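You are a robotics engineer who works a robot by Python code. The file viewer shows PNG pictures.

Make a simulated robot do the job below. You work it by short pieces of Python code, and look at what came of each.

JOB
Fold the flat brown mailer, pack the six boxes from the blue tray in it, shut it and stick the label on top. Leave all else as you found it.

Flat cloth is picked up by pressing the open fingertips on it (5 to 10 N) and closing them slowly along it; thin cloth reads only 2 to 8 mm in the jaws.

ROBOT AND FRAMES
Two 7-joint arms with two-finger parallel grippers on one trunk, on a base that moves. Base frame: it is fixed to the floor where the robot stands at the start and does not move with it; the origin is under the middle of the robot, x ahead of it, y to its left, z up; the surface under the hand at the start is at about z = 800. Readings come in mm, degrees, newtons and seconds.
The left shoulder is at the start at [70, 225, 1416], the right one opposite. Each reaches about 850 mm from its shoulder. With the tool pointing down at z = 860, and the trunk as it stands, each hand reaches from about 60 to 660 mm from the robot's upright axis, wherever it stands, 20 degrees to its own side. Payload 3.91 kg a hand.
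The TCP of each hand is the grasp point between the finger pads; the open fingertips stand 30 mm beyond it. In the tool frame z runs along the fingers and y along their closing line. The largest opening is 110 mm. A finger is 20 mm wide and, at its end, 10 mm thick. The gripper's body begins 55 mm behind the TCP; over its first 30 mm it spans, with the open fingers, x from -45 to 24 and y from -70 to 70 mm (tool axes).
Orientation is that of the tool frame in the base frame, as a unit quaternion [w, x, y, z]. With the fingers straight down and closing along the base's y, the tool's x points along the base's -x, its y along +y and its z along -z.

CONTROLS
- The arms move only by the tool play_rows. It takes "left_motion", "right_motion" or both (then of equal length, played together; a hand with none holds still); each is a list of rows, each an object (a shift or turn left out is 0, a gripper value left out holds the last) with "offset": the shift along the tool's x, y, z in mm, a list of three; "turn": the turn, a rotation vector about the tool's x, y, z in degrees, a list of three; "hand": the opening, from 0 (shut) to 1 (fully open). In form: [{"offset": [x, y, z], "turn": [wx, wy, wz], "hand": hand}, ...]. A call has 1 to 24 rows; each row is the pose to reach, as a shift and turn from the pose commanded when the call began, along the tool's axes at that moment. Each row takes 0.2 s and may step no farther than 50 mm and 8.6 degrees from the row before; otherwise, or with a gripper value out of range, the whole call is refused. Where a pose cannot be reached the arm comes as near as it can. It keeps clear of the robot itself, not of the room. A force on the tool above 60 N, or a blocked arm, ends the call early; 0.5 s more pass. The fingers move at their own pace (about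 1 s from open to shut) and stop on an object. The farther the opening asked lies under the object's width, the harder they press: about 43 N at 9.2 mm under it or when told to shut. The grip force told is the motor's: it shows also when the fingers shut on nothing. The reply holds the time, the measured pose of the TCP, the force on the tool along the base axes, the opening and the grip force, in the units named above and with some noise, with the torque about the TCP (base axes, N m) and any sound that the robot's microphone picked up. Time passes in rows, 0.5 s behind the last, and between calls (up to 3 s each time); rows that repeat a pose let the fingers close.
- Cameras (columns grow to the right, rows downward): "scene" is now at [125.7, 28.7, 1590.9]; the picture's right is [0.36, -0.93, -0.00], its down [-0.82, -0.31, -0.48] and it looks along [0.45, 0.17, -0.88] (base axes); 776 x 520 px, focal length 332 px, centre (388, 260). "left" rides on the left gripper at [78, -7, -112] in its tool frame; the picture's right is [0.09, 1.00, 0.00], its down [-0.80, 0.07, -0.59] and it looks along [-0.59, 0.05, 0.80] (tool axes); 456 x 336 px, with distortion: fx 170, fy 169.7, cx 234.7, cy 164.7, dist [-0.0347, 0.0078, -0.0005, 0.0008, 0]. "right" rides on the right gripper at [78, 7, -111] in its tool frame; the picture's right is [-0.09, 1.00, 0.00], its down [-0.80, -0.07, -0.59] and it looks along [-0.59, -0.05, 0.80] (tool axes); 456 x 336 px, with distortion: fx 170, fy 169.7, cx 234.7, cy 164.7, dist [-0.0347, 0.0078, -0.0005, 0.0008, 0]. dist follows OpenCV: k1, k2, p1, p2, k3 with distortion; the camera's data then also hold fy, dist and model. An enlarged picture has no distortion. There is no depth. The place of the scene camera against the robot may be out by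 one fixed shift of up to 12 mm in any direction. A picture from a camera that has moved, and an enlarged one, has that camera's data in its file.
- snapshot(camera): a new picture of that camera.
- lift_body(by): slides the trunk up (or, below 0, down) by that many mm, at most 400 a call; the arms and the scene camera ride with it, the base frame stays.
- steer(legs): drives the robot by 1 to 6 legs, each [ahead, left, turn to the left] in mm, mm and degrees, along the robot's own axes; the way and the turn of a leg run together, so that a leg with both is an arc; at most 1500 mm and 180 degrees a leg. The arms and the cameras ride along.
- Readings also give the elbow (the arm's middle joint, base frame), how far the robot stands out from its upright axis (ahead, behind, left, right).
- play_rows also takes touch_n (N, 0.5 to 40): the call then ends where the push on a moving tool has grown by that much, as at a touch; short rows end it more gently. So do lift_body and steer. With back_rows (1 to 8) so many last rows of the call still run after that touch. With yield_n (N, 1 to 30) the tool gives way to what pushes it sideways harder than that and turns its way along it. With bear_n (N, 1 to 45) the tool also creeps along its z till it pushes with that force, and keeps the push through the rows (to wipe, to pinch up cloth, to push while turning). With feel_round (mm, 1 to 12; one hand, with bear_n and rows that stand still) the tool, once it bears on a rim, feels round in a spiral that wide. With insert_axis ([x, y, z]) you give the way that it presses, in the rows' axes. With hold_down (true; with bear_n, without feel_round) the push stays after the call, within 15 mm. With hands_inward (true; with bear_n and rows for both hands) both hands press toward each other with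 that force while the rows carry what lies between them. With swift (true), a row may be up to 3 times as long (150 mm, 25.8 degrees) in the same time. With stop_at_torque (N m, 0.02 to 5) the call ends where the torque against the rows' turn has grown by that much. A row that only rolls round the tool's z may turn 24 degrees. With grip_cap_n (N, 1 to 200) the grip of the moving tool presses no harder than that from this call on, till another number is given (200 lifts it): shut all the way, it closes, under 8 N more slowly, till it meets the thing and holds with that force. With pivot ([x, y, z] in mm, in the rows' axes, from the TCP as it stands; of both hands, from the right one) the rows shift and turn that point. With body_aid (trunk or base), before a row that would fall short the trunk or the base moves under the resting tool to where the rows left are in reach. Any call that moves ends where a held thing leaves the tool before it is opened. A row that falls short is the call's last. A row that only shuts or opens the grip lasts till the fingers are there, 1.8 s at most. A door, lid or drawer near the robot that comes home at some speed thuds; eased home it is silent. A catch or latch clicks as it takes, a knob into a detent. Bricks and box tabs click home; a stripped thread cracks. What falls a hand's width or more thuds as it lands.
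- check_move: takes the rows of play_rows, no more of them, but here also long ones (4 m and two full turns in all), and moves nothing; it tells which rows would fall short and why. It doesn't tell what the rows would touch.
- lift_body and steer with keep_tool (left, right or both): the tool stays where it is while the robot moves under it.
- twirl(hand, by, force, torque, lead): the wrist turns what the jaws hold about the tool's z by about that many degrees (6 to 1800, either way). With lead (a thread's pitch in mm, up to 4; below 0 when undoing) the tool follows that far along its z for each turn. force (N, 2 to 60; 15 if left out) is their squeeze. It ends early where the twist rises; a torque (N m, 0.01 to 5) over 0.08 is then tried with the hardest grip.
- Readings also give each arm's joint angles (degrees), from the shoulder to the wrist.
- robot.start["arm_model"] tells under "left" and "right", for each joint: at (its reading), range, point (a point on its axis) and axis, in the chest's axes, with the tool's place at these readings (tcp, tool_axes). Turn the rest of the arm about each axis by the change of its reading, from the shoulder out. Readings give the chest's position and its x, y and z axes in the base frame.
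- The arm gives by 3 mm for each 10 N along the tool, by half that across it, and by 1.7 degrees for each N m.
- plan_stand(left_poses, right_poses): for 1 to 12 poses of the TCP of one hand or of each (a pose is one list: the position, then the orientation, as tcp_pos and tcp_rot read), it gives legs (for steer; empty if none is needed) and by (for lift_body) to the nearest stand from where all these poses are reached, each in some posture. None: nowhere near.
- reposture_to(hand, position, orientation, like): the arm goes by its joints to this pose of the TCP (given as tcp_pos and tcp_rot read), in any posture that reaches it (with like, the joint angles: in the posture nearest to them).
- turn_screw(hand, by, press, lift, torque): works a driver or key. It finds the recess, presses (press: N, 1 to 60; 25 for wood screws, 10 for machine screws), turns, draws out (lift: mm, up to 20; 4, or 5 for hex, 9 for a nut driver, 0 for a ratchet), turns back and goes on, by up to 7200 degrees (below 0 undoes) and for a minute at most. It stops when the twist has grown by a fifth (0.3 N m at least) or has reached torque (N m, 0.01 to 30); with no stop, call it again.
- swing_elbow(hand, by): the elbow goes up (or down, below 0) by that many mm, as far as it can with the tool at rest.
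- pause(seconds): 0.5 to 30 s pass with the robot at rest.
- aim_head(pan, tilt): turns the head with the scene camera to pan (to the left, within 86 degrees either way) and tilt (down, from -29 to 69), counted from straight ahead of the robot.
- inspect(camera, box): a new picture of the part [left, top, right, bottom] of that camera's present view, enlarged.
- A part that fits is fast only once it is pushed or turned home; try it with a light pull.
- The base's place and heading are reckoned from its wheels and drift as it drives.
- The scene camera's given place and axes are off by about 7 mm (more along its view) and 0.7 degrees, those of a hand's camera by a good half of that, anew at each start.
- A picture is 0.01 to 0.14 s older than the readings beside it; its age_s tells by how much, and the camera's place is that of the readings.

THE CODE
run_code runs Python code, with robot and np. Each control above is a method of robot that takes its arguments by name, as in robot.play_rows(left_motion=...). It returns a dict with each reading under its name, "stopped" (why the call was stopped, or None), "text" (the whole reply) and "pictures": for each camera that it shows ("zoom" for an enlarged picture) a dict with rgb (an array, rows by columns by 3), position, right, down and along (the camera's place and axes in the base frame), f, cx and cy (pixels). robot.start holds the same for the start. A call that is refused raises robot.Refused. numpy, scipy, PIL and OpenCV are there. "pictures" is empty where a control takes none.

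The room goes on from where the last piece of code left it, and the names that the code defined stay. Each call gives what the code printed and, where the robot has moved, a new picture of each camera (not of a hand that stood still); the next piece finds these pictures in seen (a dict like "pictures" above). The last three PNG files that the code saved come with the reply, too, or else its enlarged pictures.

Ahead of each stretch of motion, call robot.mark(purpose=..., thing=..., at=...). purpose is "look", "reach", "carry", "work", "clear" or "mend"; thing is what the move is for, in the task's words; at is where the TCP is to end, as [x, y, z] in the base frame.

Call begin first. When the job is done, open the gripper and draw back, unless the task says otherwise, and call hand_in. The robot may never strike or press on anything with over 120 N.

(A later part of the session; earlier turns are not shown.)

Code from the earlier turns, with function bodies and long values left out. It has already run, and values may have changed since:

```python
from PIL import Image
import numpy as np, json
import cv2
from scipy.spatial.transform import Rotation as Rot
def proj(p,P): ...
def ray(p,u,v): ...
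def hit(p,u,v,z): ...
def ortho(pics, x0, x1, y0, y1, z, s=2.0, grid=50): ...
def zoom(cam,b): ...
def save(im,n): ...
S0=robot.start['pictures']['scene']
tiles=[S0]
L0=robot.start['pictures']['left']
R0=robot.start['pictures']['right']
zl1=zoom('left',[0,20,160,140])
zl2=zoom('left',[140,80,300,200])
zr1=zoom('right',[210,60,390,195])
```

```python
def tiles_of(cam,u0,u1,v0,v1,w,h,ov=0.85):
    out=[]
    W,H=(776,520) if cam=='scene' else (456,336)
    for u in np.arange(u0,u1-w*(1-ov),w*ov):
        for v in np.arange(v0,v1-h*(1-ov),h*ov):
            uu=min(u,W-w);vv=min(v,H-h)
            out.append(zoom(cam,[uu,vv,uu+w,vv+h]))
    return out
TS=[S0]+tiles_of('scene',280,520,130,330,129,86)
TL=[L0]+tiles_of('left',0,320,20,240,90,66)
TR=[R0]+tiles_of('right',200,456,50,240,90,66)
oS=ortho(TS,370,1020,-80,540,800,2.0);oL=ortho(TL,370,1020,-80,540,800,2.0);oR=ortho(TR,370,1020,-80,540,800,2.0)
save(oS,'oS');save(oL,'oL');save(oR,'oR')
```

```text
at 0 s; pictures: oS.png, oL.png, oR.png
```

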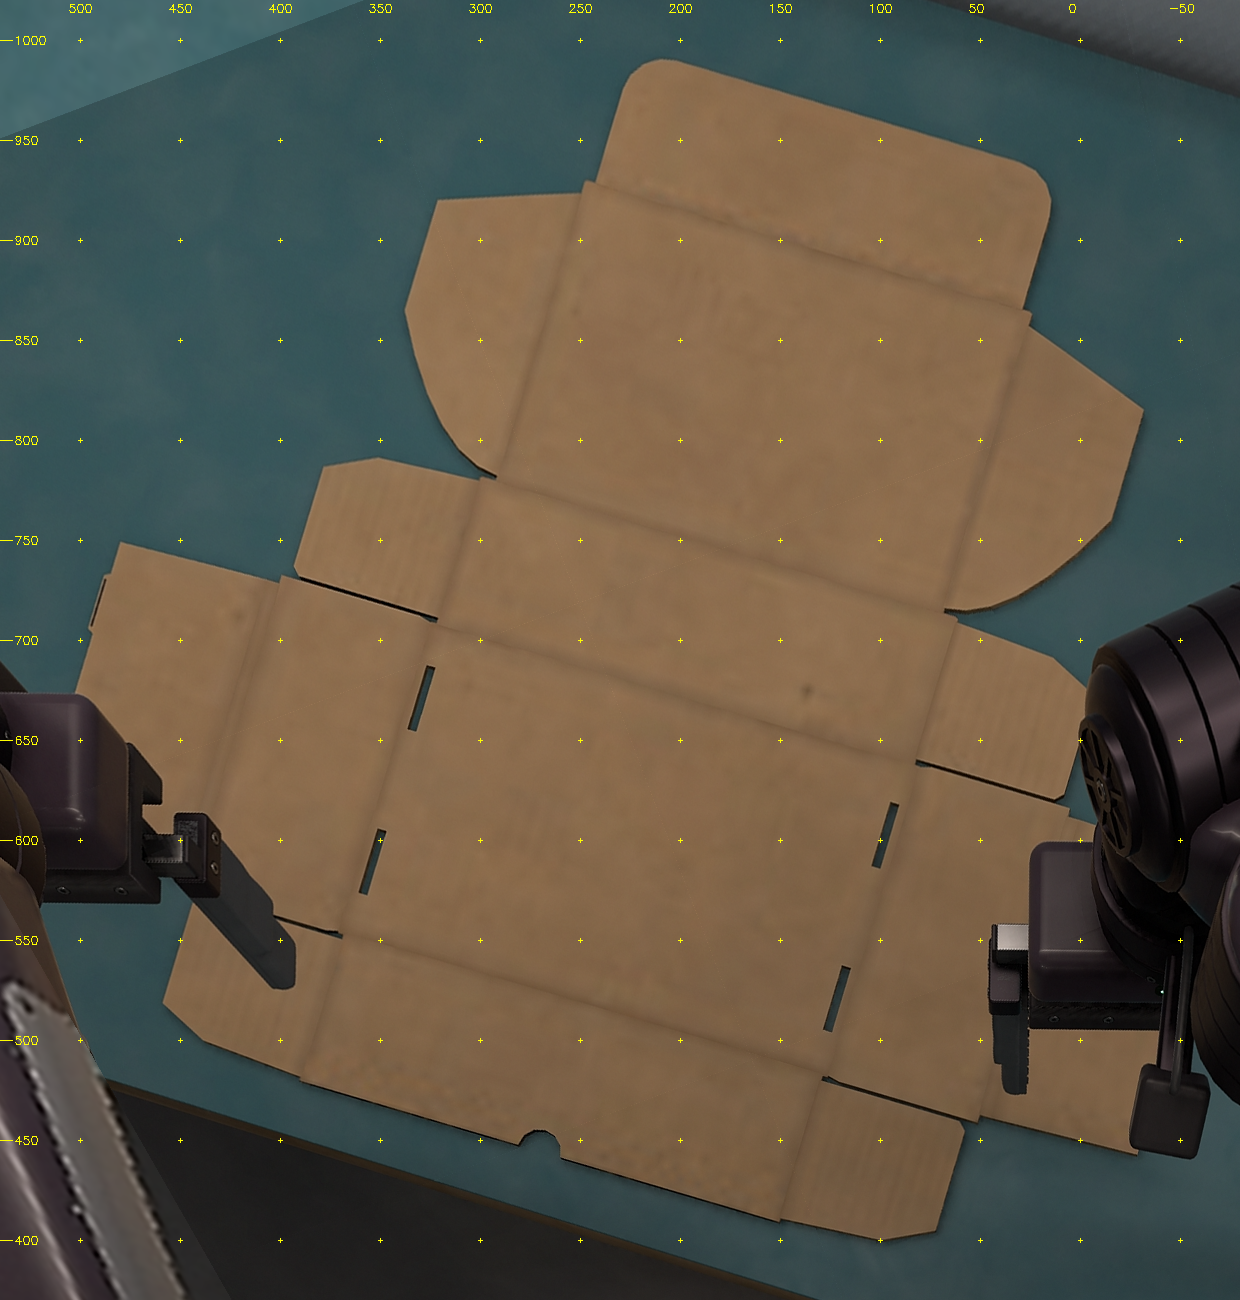

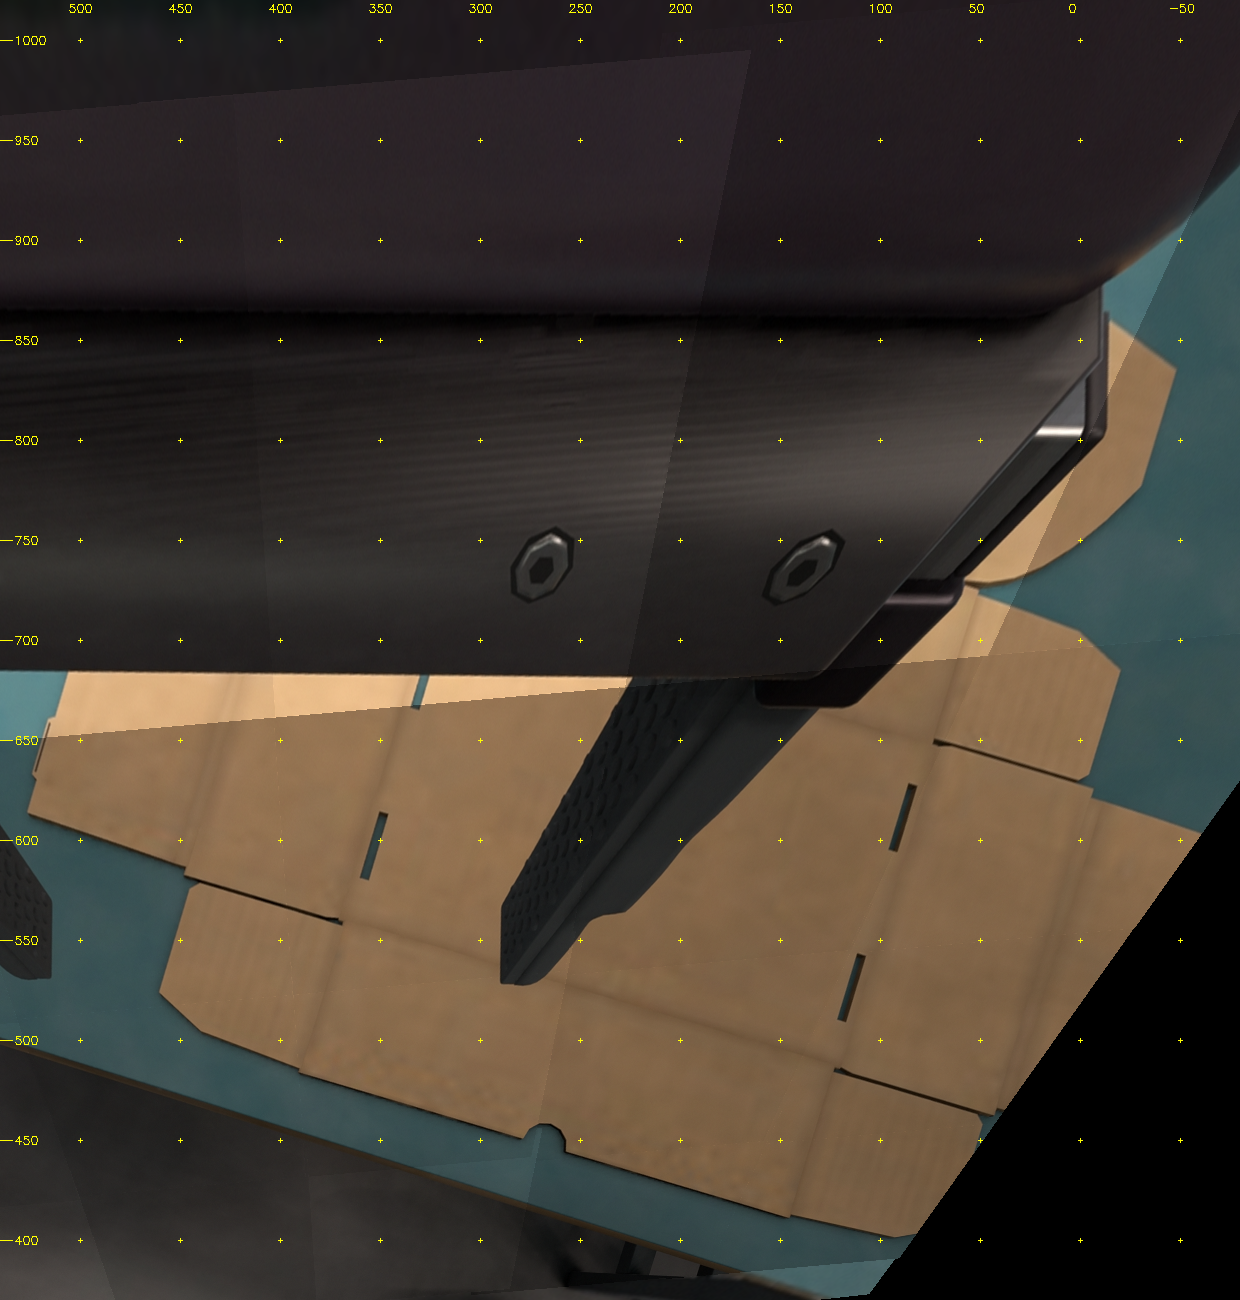

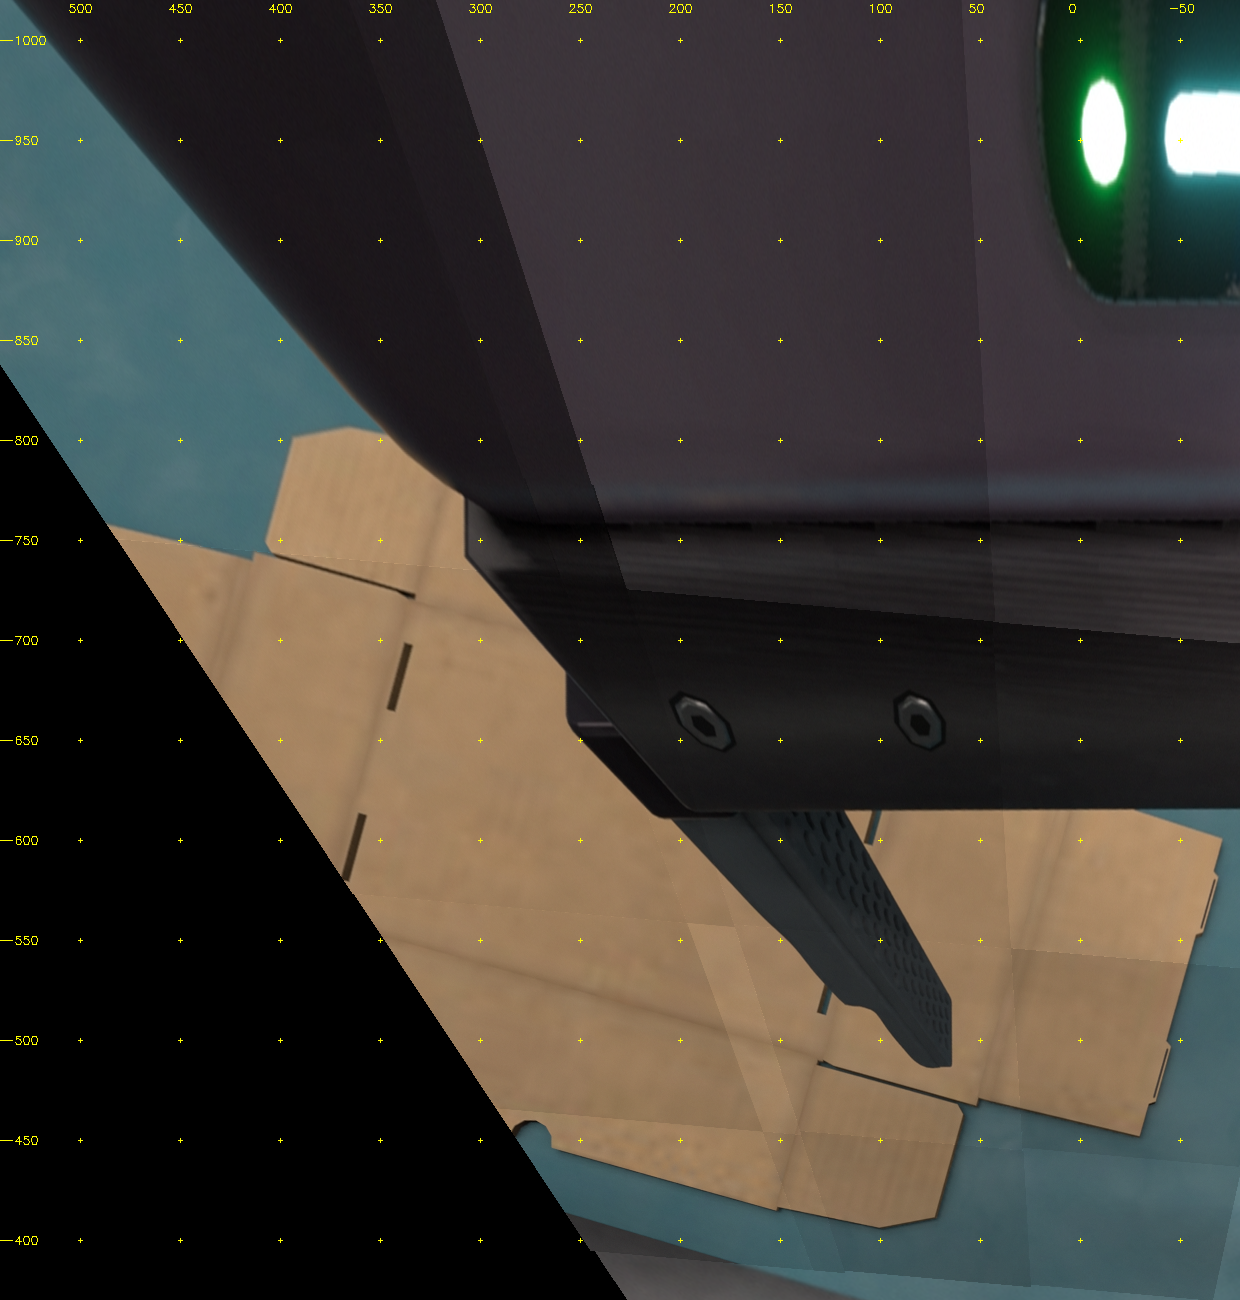

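```python
from scipy.optimize import least_squares
obsS=dict(A=(781,1221),B=(301,1081),C=(936,1231),D=(882,1240),E=(163,1003),F=(202,1040),G=(561,1158),H=(372.5,862),I=(421.5,698),J=(885.5,835),K=(837,999),L=(979,1122),M=(1069,808),N=(1144,410),O=(1112,520),P=(324,467),Q=(378,458),R=(281,575),S=(1137,1155))
obsL=dict(A=(790,1217),B=(299,1072),D=(895,1237),E=(160,992),F=(200,1031),G=(565,1152),H=(374,846),J=(903,817),K=(851.5,987),L=(995,1115),M=(1093,789),N=(1176,370),O=(1142,486))
obsR=dict(A=(778,1210),C=(936,1217),D=(880,1227),G=(551,1148),H=(354,847),I=(400,677),L=(978,1105),P=(293,437),Q=(348,427),R=(254,552),S=(1140,1136))
o2p=lambda c:np.array([1020-c[1]/2,540-c[0]/2,800.])
names=list(obsS)
cams=[(S0,obsS,7,0.7),(L0,obsL,3,0.4),(R0,obsR,3,0.4)]
def res(x,free):
    r=[];pts=x[19:19+2*len(names)].reshape(-1,2);dz=x[19+2*len(names):]
    for i,(p,ob,sp,sr) in enumerate(cams):
        dp=x[6*i:6*i+3];dr=x[6*i+3:6*i+6]
        r+=list(dp/sp)+list(dr/sr)
        Rr=Rot.from_rotvec(np.radians(dr))
        for k,c in ob.items():
            j=names.index(k)
            d=Rr.apply(o2p(c)-p['position']);o=p['position']+dp
            z=x[18]+dz[j]
            q=o+d*(z-o[2])/d[2]
            r+=list((q[:2]-pts[j])/0.5)
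    r+=list(dz/free)
    return np.array(r)
for free in(0.05,3):
    x0=np.r_[np.zeros(18),803,np.array([o2p(obsS[k])[:2] for k in names]).ravel(),np.zeros(len(names))]
    s=least_squares(res,x0,args=(free,));x=s.x
    print(free,s.cost,'z',x[18]);print(x[:18].reshape(3,6).round(2))
    print({k:(x[19+2*j:21+2*j].round(1).tolist(),round(x[19+2*len(names)+j],1)) for j,k in enumerate(names)})
    if free<1: xflat=x.copy()
for n,c,b in[('a','left',[0,0,456,200]),('b','right',[120,0,456,120]),('c','scene',[120,150,620,480])]:
    z=zoom(c,b);im=(255*(z['rgb']/255.)**0.55).astype(np.uint8)
    Image.fromarray(im).resize((im.shape[1]*2,im.shape[0]*2),Image.LANCZOS).save(n+'.png')
```

```text
0.05 7.98698140482213 z 804.6570054661228
[[-1.27  2.77  5.04 -0.35 -0.35  0.33]
 [ 1.4  -1.64 -1.07  0.12  0.38  0.53]
 [-1.17  1.14  0.15  0.11  0.35 -0.41]]
{'A': ([412.8, 149.4], np.float64(-0.0)), 'B': ([481.3, 390.0], np.float64(-0.0)), 'C': ([408.6, 71.6], np.float64(-0.0)), 'D': ([403.7, 98.7], np.float64(0.0)), 'E': ([519.8, 458.7], np.float64(0.0)), 'F': ([501.2, 439.0], np.float64(0.0)), 'G': ([443.7, 259.9], np.float64(0.0)), 'H': ([591.6, 354.8], np.float64(-0.0)), 'I': ([674.1, 331.0], np.float64(-0.0)), 'J': ([607.5, 98.1], np.float64(0.0)), 'K': ([524.9, 121.8], np.float64(0.0)), 'L': ([463.4, 50.5], np.float64(-0.0)), 'M': ([621.9, 6.1], np.float64(0.0)), 'N': ([823.3, -30.3], np.float64(-0.0)), 'O': ([767.6, -14.7], np.float64(0.0)), 'P': ([790.2, 381.0], np.float64(0.0)), 'Q': ([794.9, 354.0], np.float64(0.0)), 'R': ([735.3, 401.6], np.float64(-0.0)), 'S': ([447.5, -28.9], np.float64(0.0))}
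3 4.426519692358842 z 805.2876908783949
[[-1.84  1.77  4.73 -0.3  -0.44  0.36]
 [ 1.74 -1.5  -1.    0.07  0.31  0.51]
 [-1.41  1.18  0.13  0.04  0.12 -0.37]]
{'A': ([413.5, 149.1], np.float64(-1.0)), 'B': ([482.3, 390.1], np.float64(-1.3)), 'C': ([409.3, 71.4], np.float64(-0.9)), 'D': ([404.3, 98.5], np.float64(-0.1)), 'E': ([519.9, 458.2], np.float64(0.8)), 'F': ([501.3, 438.6], np.float64(0.9)), 'G': ([444.3, 259.7], np.float64(-0.5)), 'H': ([592.2, 354.8], np.float64(-0.2)), 'I': ([674.8, 331.1], np.float64(-0.1)), 'J': ([607.9, 98.1], np.float64(0.2)), 'K': ([525.3, 121.8], np.float64(0.2)), 'L': ([464.1, 50.3], np.float64(-0.5)), 'M': ([622.4, 6.1], np.float64(0.1)), 'N': ([823.9, -30.4], np.float64(0.2)), 'O': ([767.9, -14.6], np.float64(0.5)), 'P': ([790.1, 380.5], np.float64(1.0)), 'Q': ([794.8, 353.6], np.float64(1.0)), 'R': ([736.2, 402.0], np.float64(-0.1)), 'S': ([448.1, -29.1], np.float64(-0.1))}
at 0 s; pictures: a.png, b.png, c.png
```

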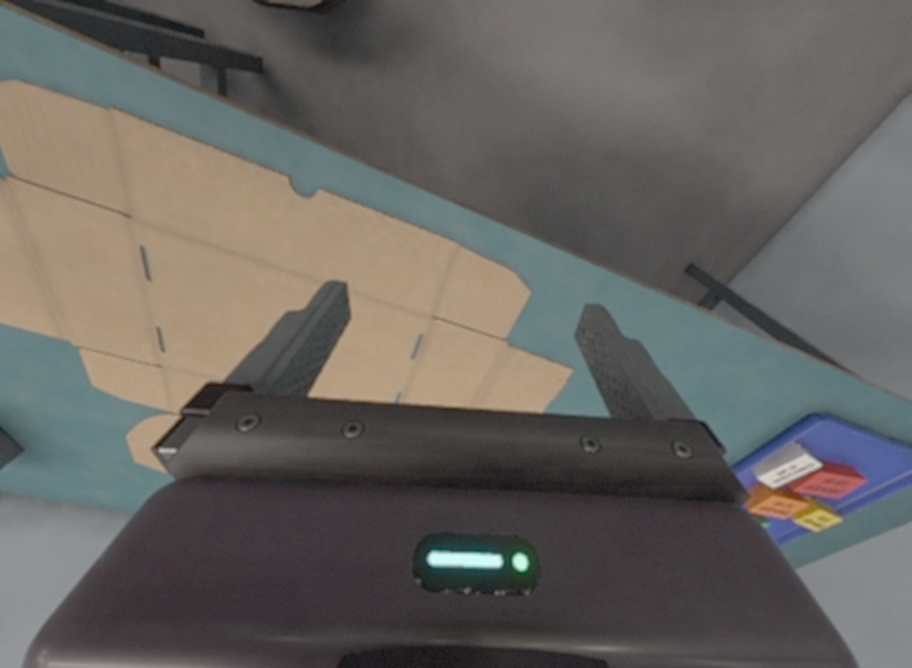

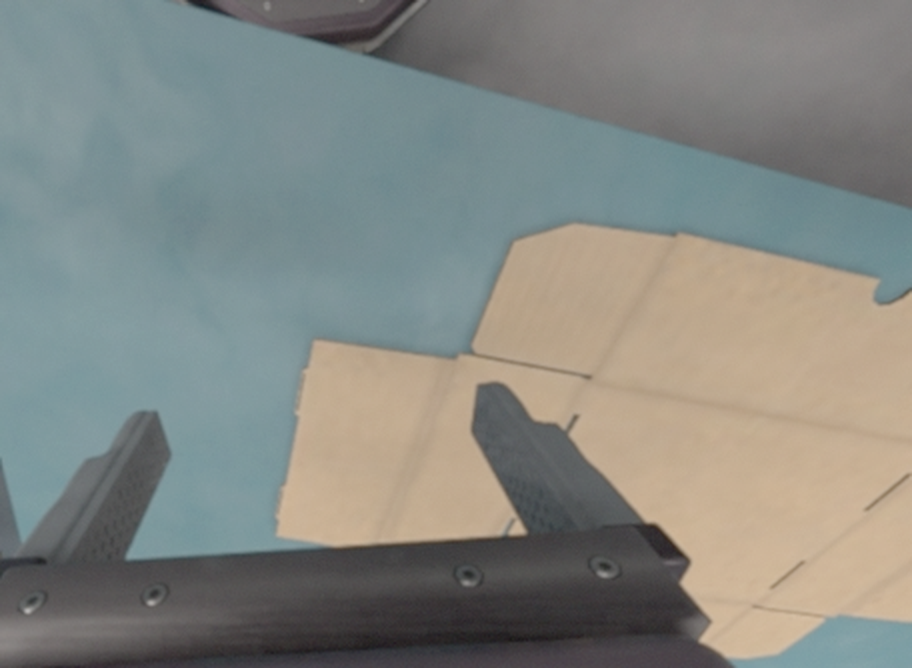

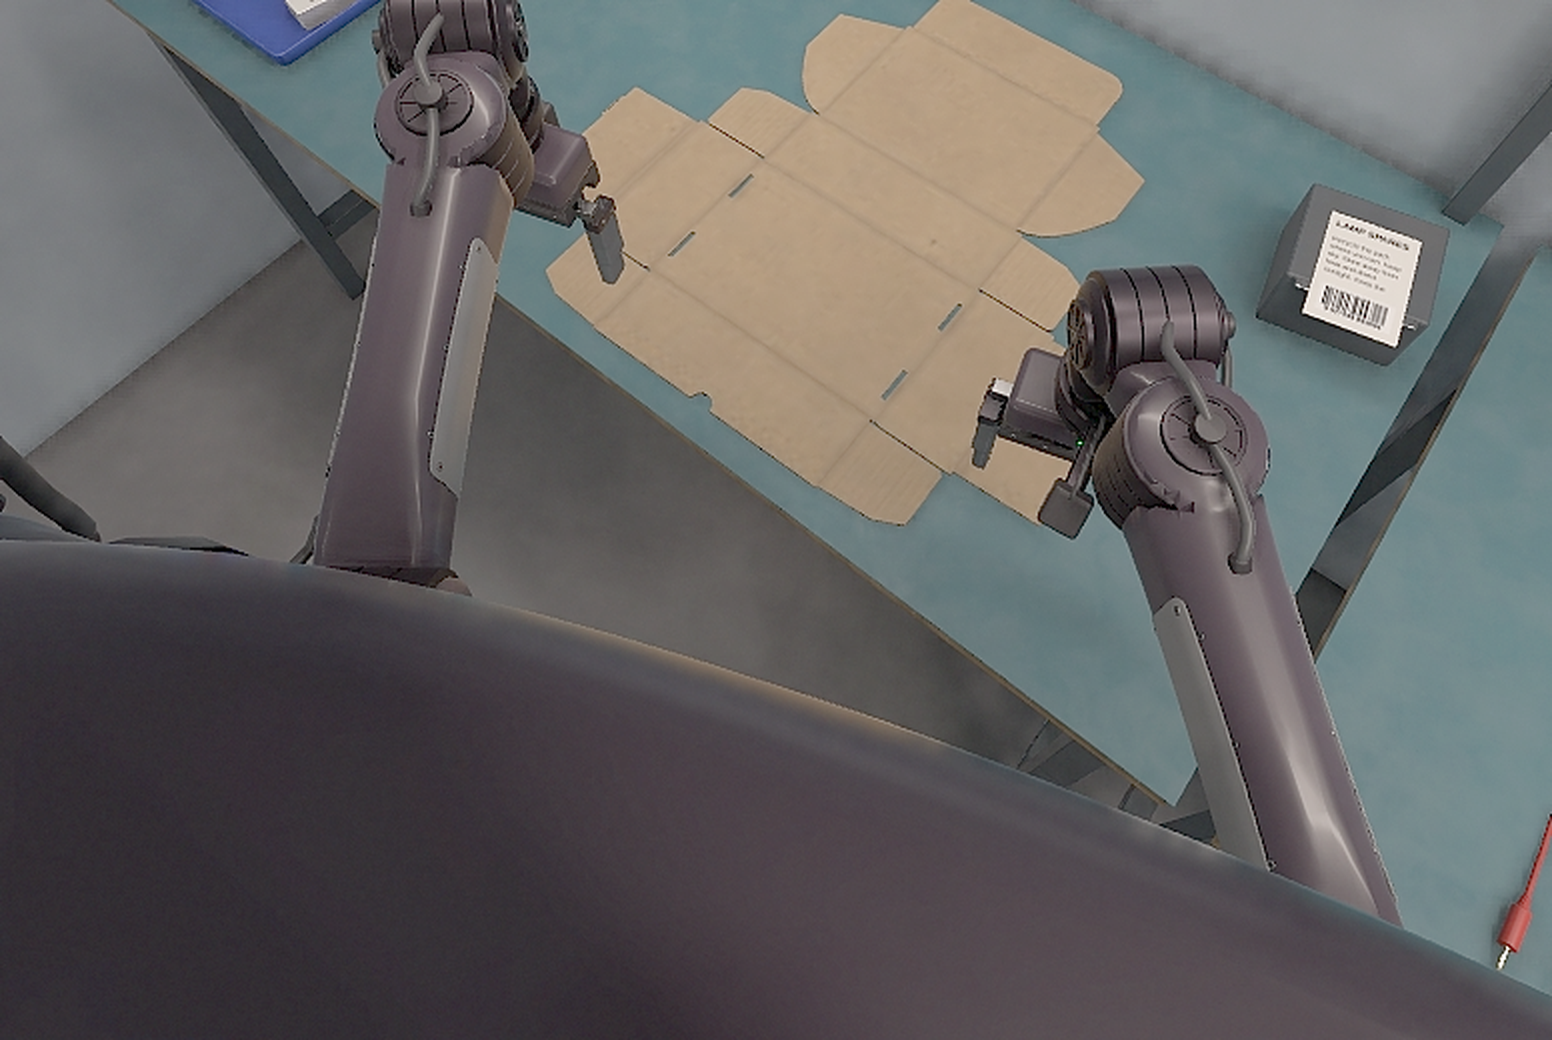

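```python
def big(z,k=2,g=0.6):
    im=(255*(z['rgb']/255.)**g).astype(np.uint8)
    return np.array(Image.fromarray(im).resize((int(im.shape[1]*k),int(im.shape[0]*k)),Image.LANCZOS))
zA=zoom('left',[125,120,201,176]);zB=zoom('left',[270,130,346,186]);zC=zoom('right',[130,130,206,186]);zD=zoom('right',[275,120,351,176])
save(np.vstack([np.hstack([big(zA,1.7),big(zB,1.7)]),np.hstack([big(zC,1.7),big(zD,1.7)])]),'a')
zE=zoom('scene',[270,180,350,245]);zF=zoom('scene',[410,245,500,325])
save(big(zE,2),'b');save(big(zF,2),'c')
for z in (zA,zB,zC,zD): print(z['rgb'].shape,z['f'],z['cx'],z['cy'])
zb=zoom('right',[120,0,456,120])
print(hit(zb,360/2,48/2,100),hit(zb,360/2,48/2,200),hit(zb,360/2,48/2,300))
zc=zoom('scene',[120,150,620,480]);print('leg',hit(zc,355/2,297/2,0),'wall',hit(zc,30/2,450/2,0),hit(zc,300/2,240/2,0))
```

```text
(334, 456, 3) 996.6 654.0 266.4
(334, 456, 3) 998.1 -207.1 206.5
(334, 456, 3) 996.6 623.7 206.7
(334, 456, 3) 996.6 -236.3 266.4
[250.56867779  61.19374969 100.        ] [262.64862299  52.24013521 200.        ] [274.72856819  43.28652072 300.        ]
leg [ 741.20636426 1188.2453726     0.        ] wall [ 290.66159627 1526.60188535    0.        ] [ 811.90291477 1355.37879819    0.        ]
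at 0 s; pictures: a.png, b.png, c.png
```

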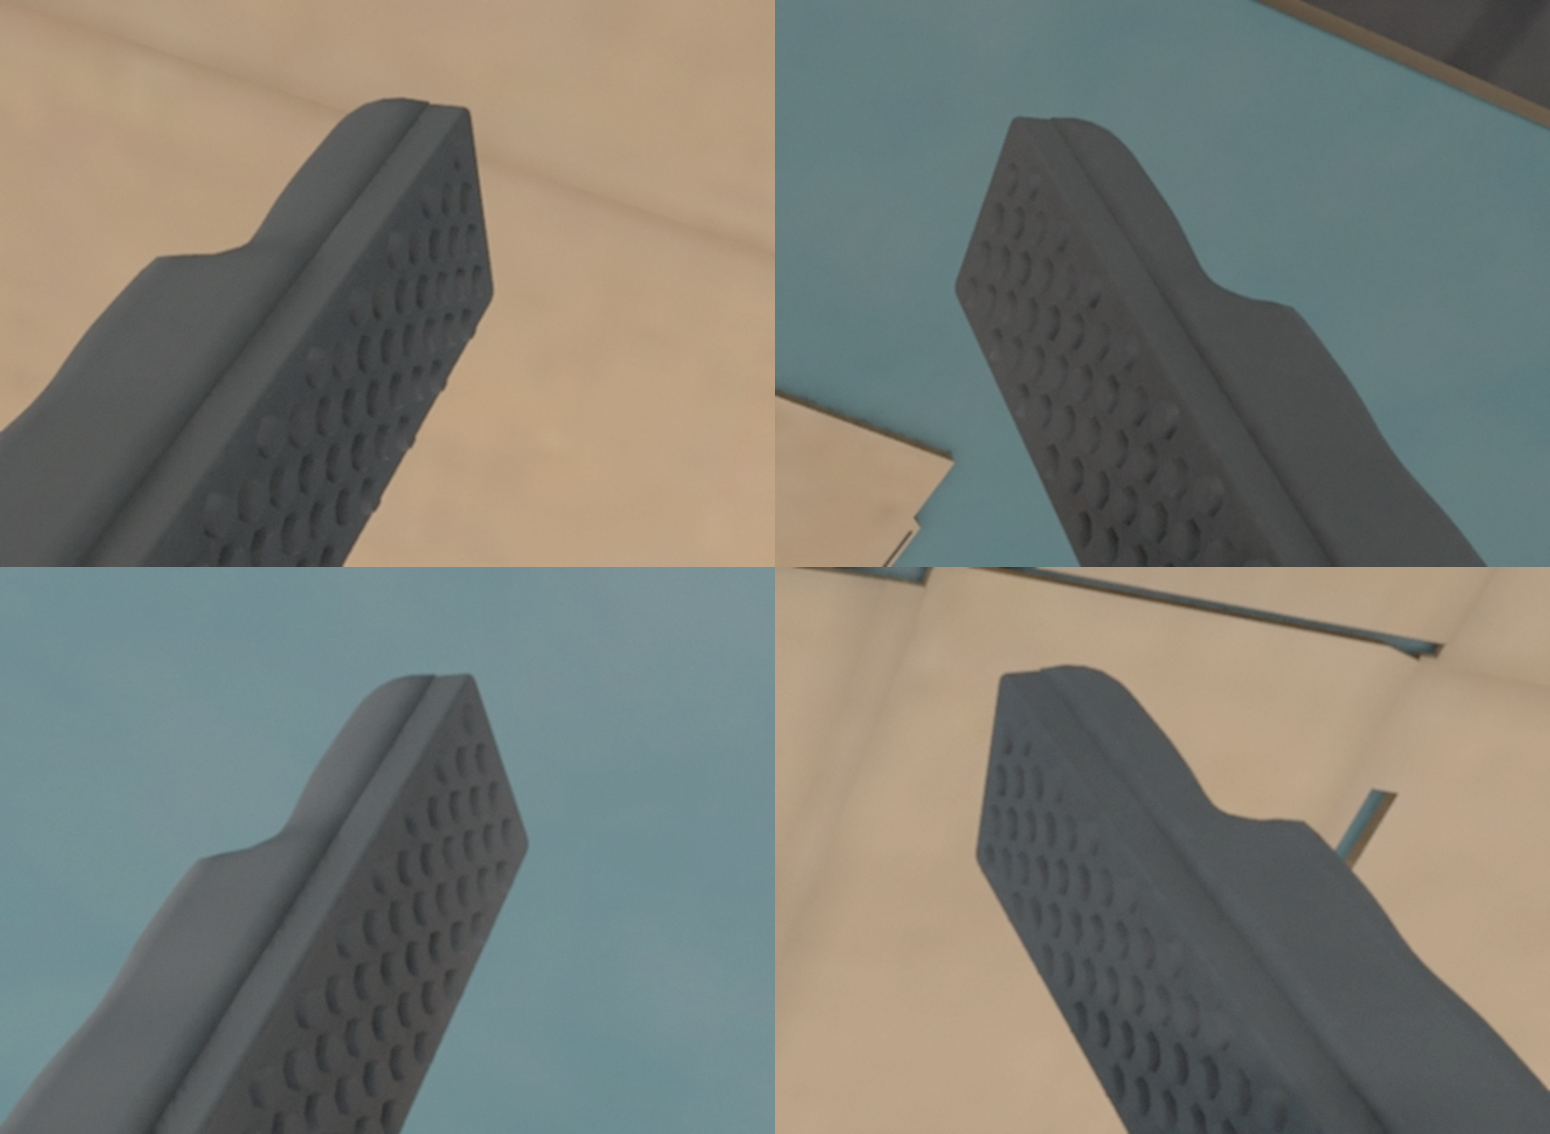

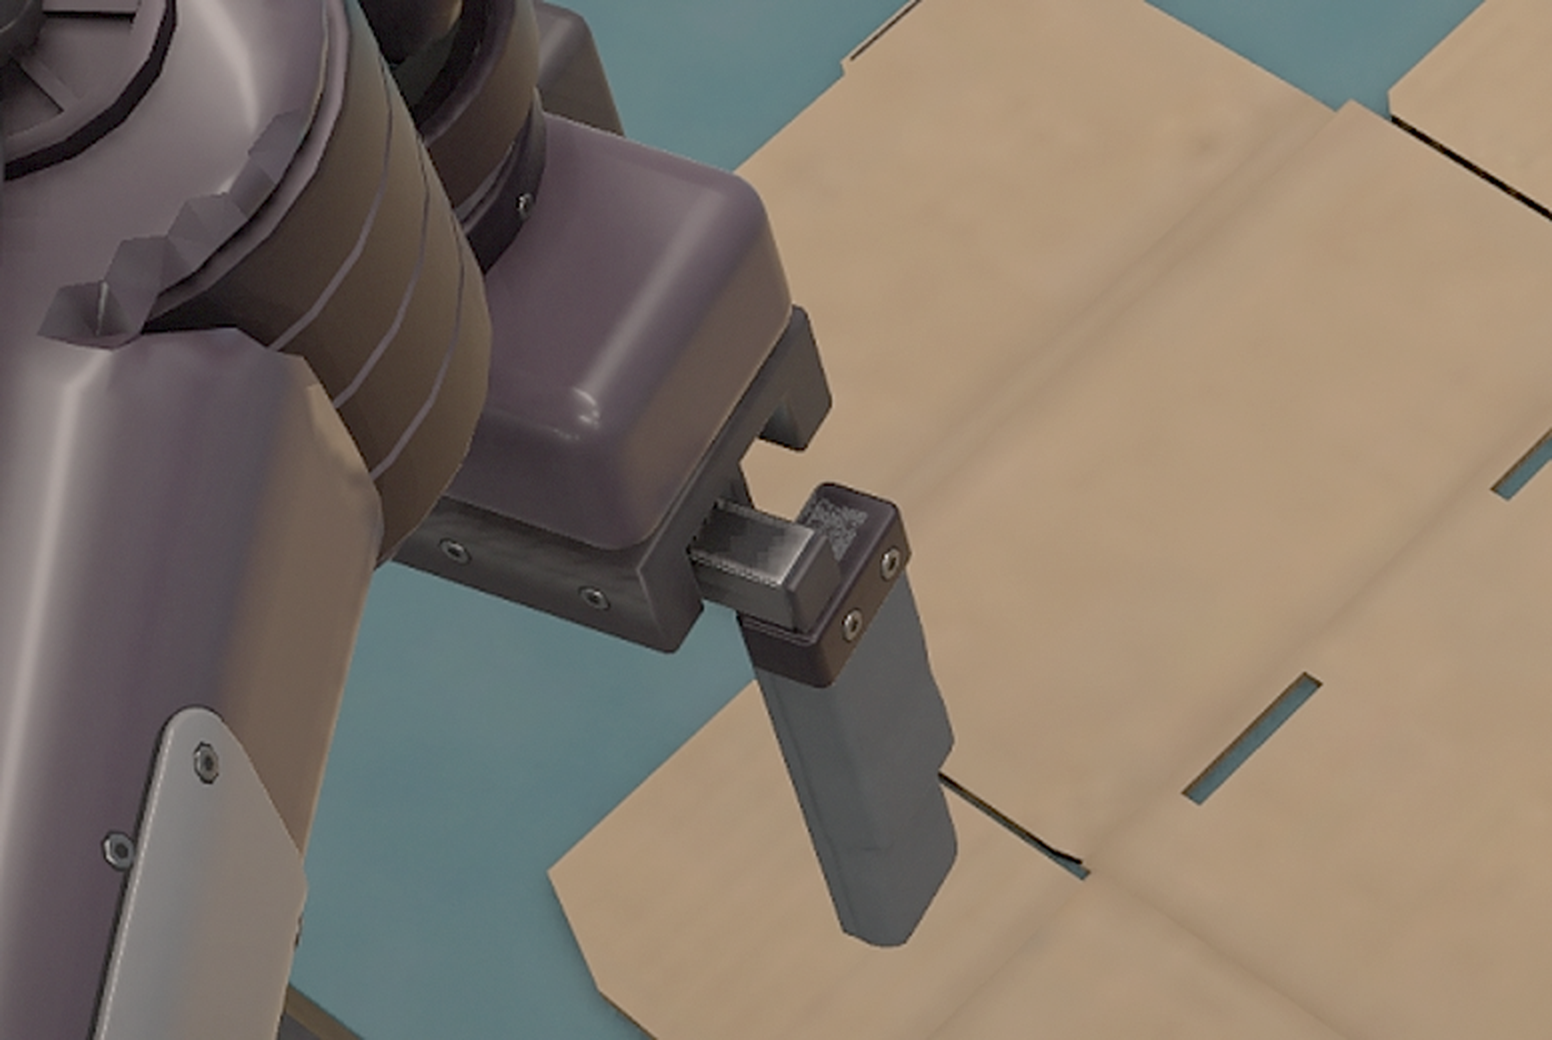

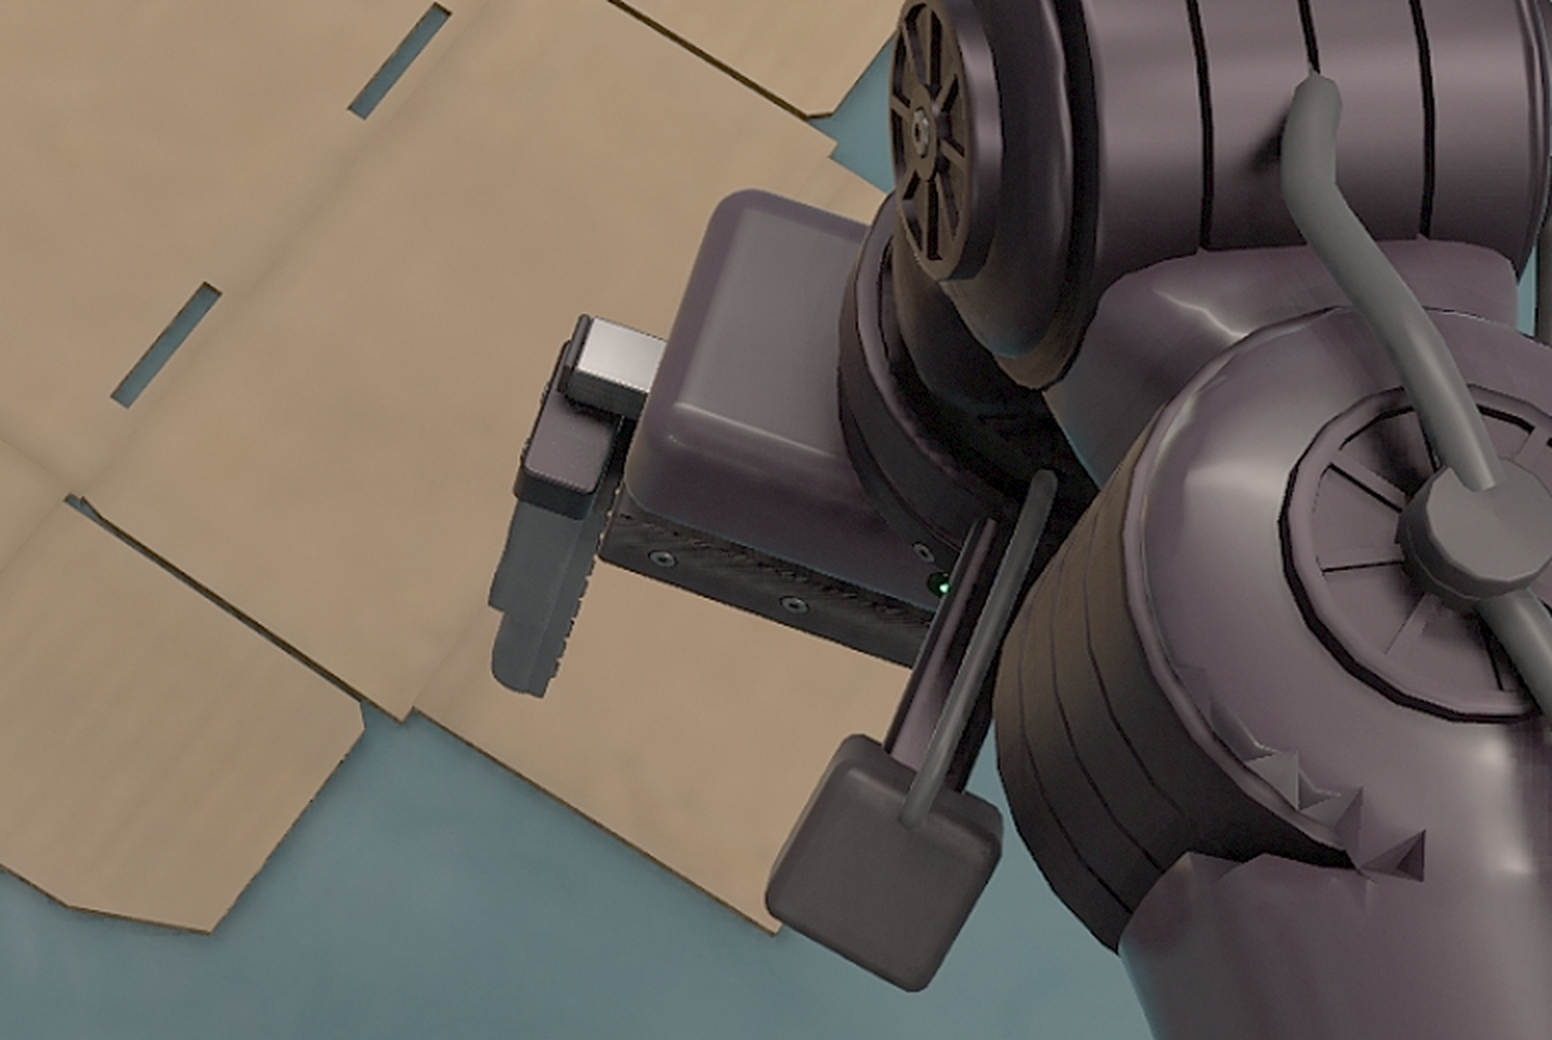

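```python
def q2R(q): return Rot.from_quat([q[1],q[2],q[3],q[0]])
def R2q(R):
    q=R.as_quat();return [float(q[3]),float(q[0]),float(q[1]),float(q[2])]
st=robot.start
tips=[('left',zA,(470.5/1.7,107/1.7),(1,-1)),('left',zA,(494.5/1.7,291/1.7),(-1,-1)),('left',zB,((1013.5-775)/1.7,116/1.7),(1,1)),('left',zB,((954.5-775)/1.7,289/1.7),(-1,1)),
('right',zC,(472.5/1.7,(673-567)/1.7),(1,-1)),('right',zC,(528.5/1.7,(845-567)/1.7),(-1,-1)),('right',zD,((1000.5-775)/1.7,(674-567)/1.7),(1,1)),('right',zD,((975.5-775)/1.7,(856-567)/1.7),(-1,1))]
zE_tip=None
def res2(x):
    r=list(res(x[:-3],0.3))
    hw,hy,tz=x[-3:]
    r+=[(hw-10)/.5,(hy-55)/.3,(tz-30)/.5]
    for h,z,uv,(sx,sy) in tips:
        i=1 if h=='left' else 2
        P=np.array(st[h+'_tcp_pos'])+q2R(st[h+'_tcp_rot']).apply([sx*hw,sy*hy,tz])
        o,d=ray(z,*uv);o=o+x[6*i:6*i+3];d=Rot.from_rotvec(np.radians(x[6*i+3:6*i+6])).apply(d)
        r+=list(np.cross(P-o,d)/0.25)
    # scene: right hand's left finger, pad's near tip corner
    P=np.array(st['right_tcp_pos'])+q2R(st['right_tcp_rot']).apply([hw,hy,tz])
    o,d=ray(zF,543/2,697/2);o=o+x[:3];d=Rot.from_rotvec(np.radians(x[3:6])).apply(d)
    r+=list(np.cross(P-o,d)/0.6)
    P=np.array(st['left_tcp_pos'])+q2R(st['left_tcp_rot']).apply([hw,-hy,tz])
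    o,d=ray(zE,842/2,932/2);o=o+x[:3];d=Rot.from_rotvec(np.radians(x[3:6])).apply(d)
    r+=list(np.cross(P-o,d)/0.8)
    return np.array(r)
s=least_squares(res2,np.r_[xflat,10,55,30]);x=s.x
print(s.cost,'z',x[18],x[-3:]);print(x[:18].reshape(3,6).round(2));print(res2(x)[-30:].round(1))
# store corrections in each camera's own axes
CORR={}
for i,(c,p) in enumerate((('scene',S0),('left',L0),('right',R0))):
    M=np.array([p['right'],p['down'],p['along']])
    CORR[c]=(M@x[6*i:6*i+3],M@np.radians(x[6*i+3:6*i+6]))
def fix(p,c):
    p=dict(p);M=np.array([p['right'],p['down'],p['along']])
    p['position']=np.array(p['position'])+M.T@CORR[c][0];Rr=Rot.from_rotvec(M.T@CORR[c][1])
    for k in('right','down','along'):p[k]=Rr.apply(np.array(p[k]))
    return p
PT={k:x[19+2*j:21+2*j] for j,k in enumerate(names)}
ZC=x[18]
c0=(PT['H']+PT['I']+PT['J']+PT['K'])/4
dv=(PT['H']+PT['I']-PT['J']-PT['K']);ang=np.degrees(np.arctan2(dv[1],dv[0]))-90
print(c0,ang,np.degrees(np.arctan2(*(PT['B']-PT['A'])[::-1]))-90)
def orthoF(pics,c,ang,u0,u1,v0,v1,z,s=2.0,grid=25):
    Rz=Rot.from_euler('z',-ang,degrees=True);q=[]
    for p in pics:
        p=dict(p);p['position']=Rz.apply(np.array(p['position'])-[c[0],c[1],0])
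        for k in('right','down','along'):p[k]=Rz.apply(np.array(p[k]))
        q.append(p)
    return ortho(q,u0,u1,v0,v1,z,s,grid)
save(orthoF([fix(p,'scene') for p in TS],c0,ang,-200,400,-310,310,ZC,2.5),'a')
z=zoom('right',[330,100,406,156]);z2=zoom('left',[30,60,106,116])
save(np.hstack([big(z,1.7),big(z2,1.7)]),'b')
```

```text
12.227313102798083 z 800.4402847227145 [ 9.48486403 55.31661032 29.88323638]
[[-3.6   3.11  6.6  -0.43 -0.39  0.41]
 [ 1.23  1.03 -4.12 -0.01  0.39  0.63]
 [-1.31  0.76 -1.28 -0.06  0.33 -0.31]]
[-0.1  0.1 -0.1 -0.2  0.9 -0.4  0.3 -0.2  0.   0.3 -0.7 -0.1  0.2  0.2
  0.  -0.2 -0.5  0.1 -0.2  0.  -0.1 -0.2  0.5  0.1  0.6 -0.9  0.3 -0.3
 -0.1 -0.2]
[600.86871702 227.75538576] -15.839771735020506 -15.781133851748294
at 0 s; pictures: a.png, b.png
```

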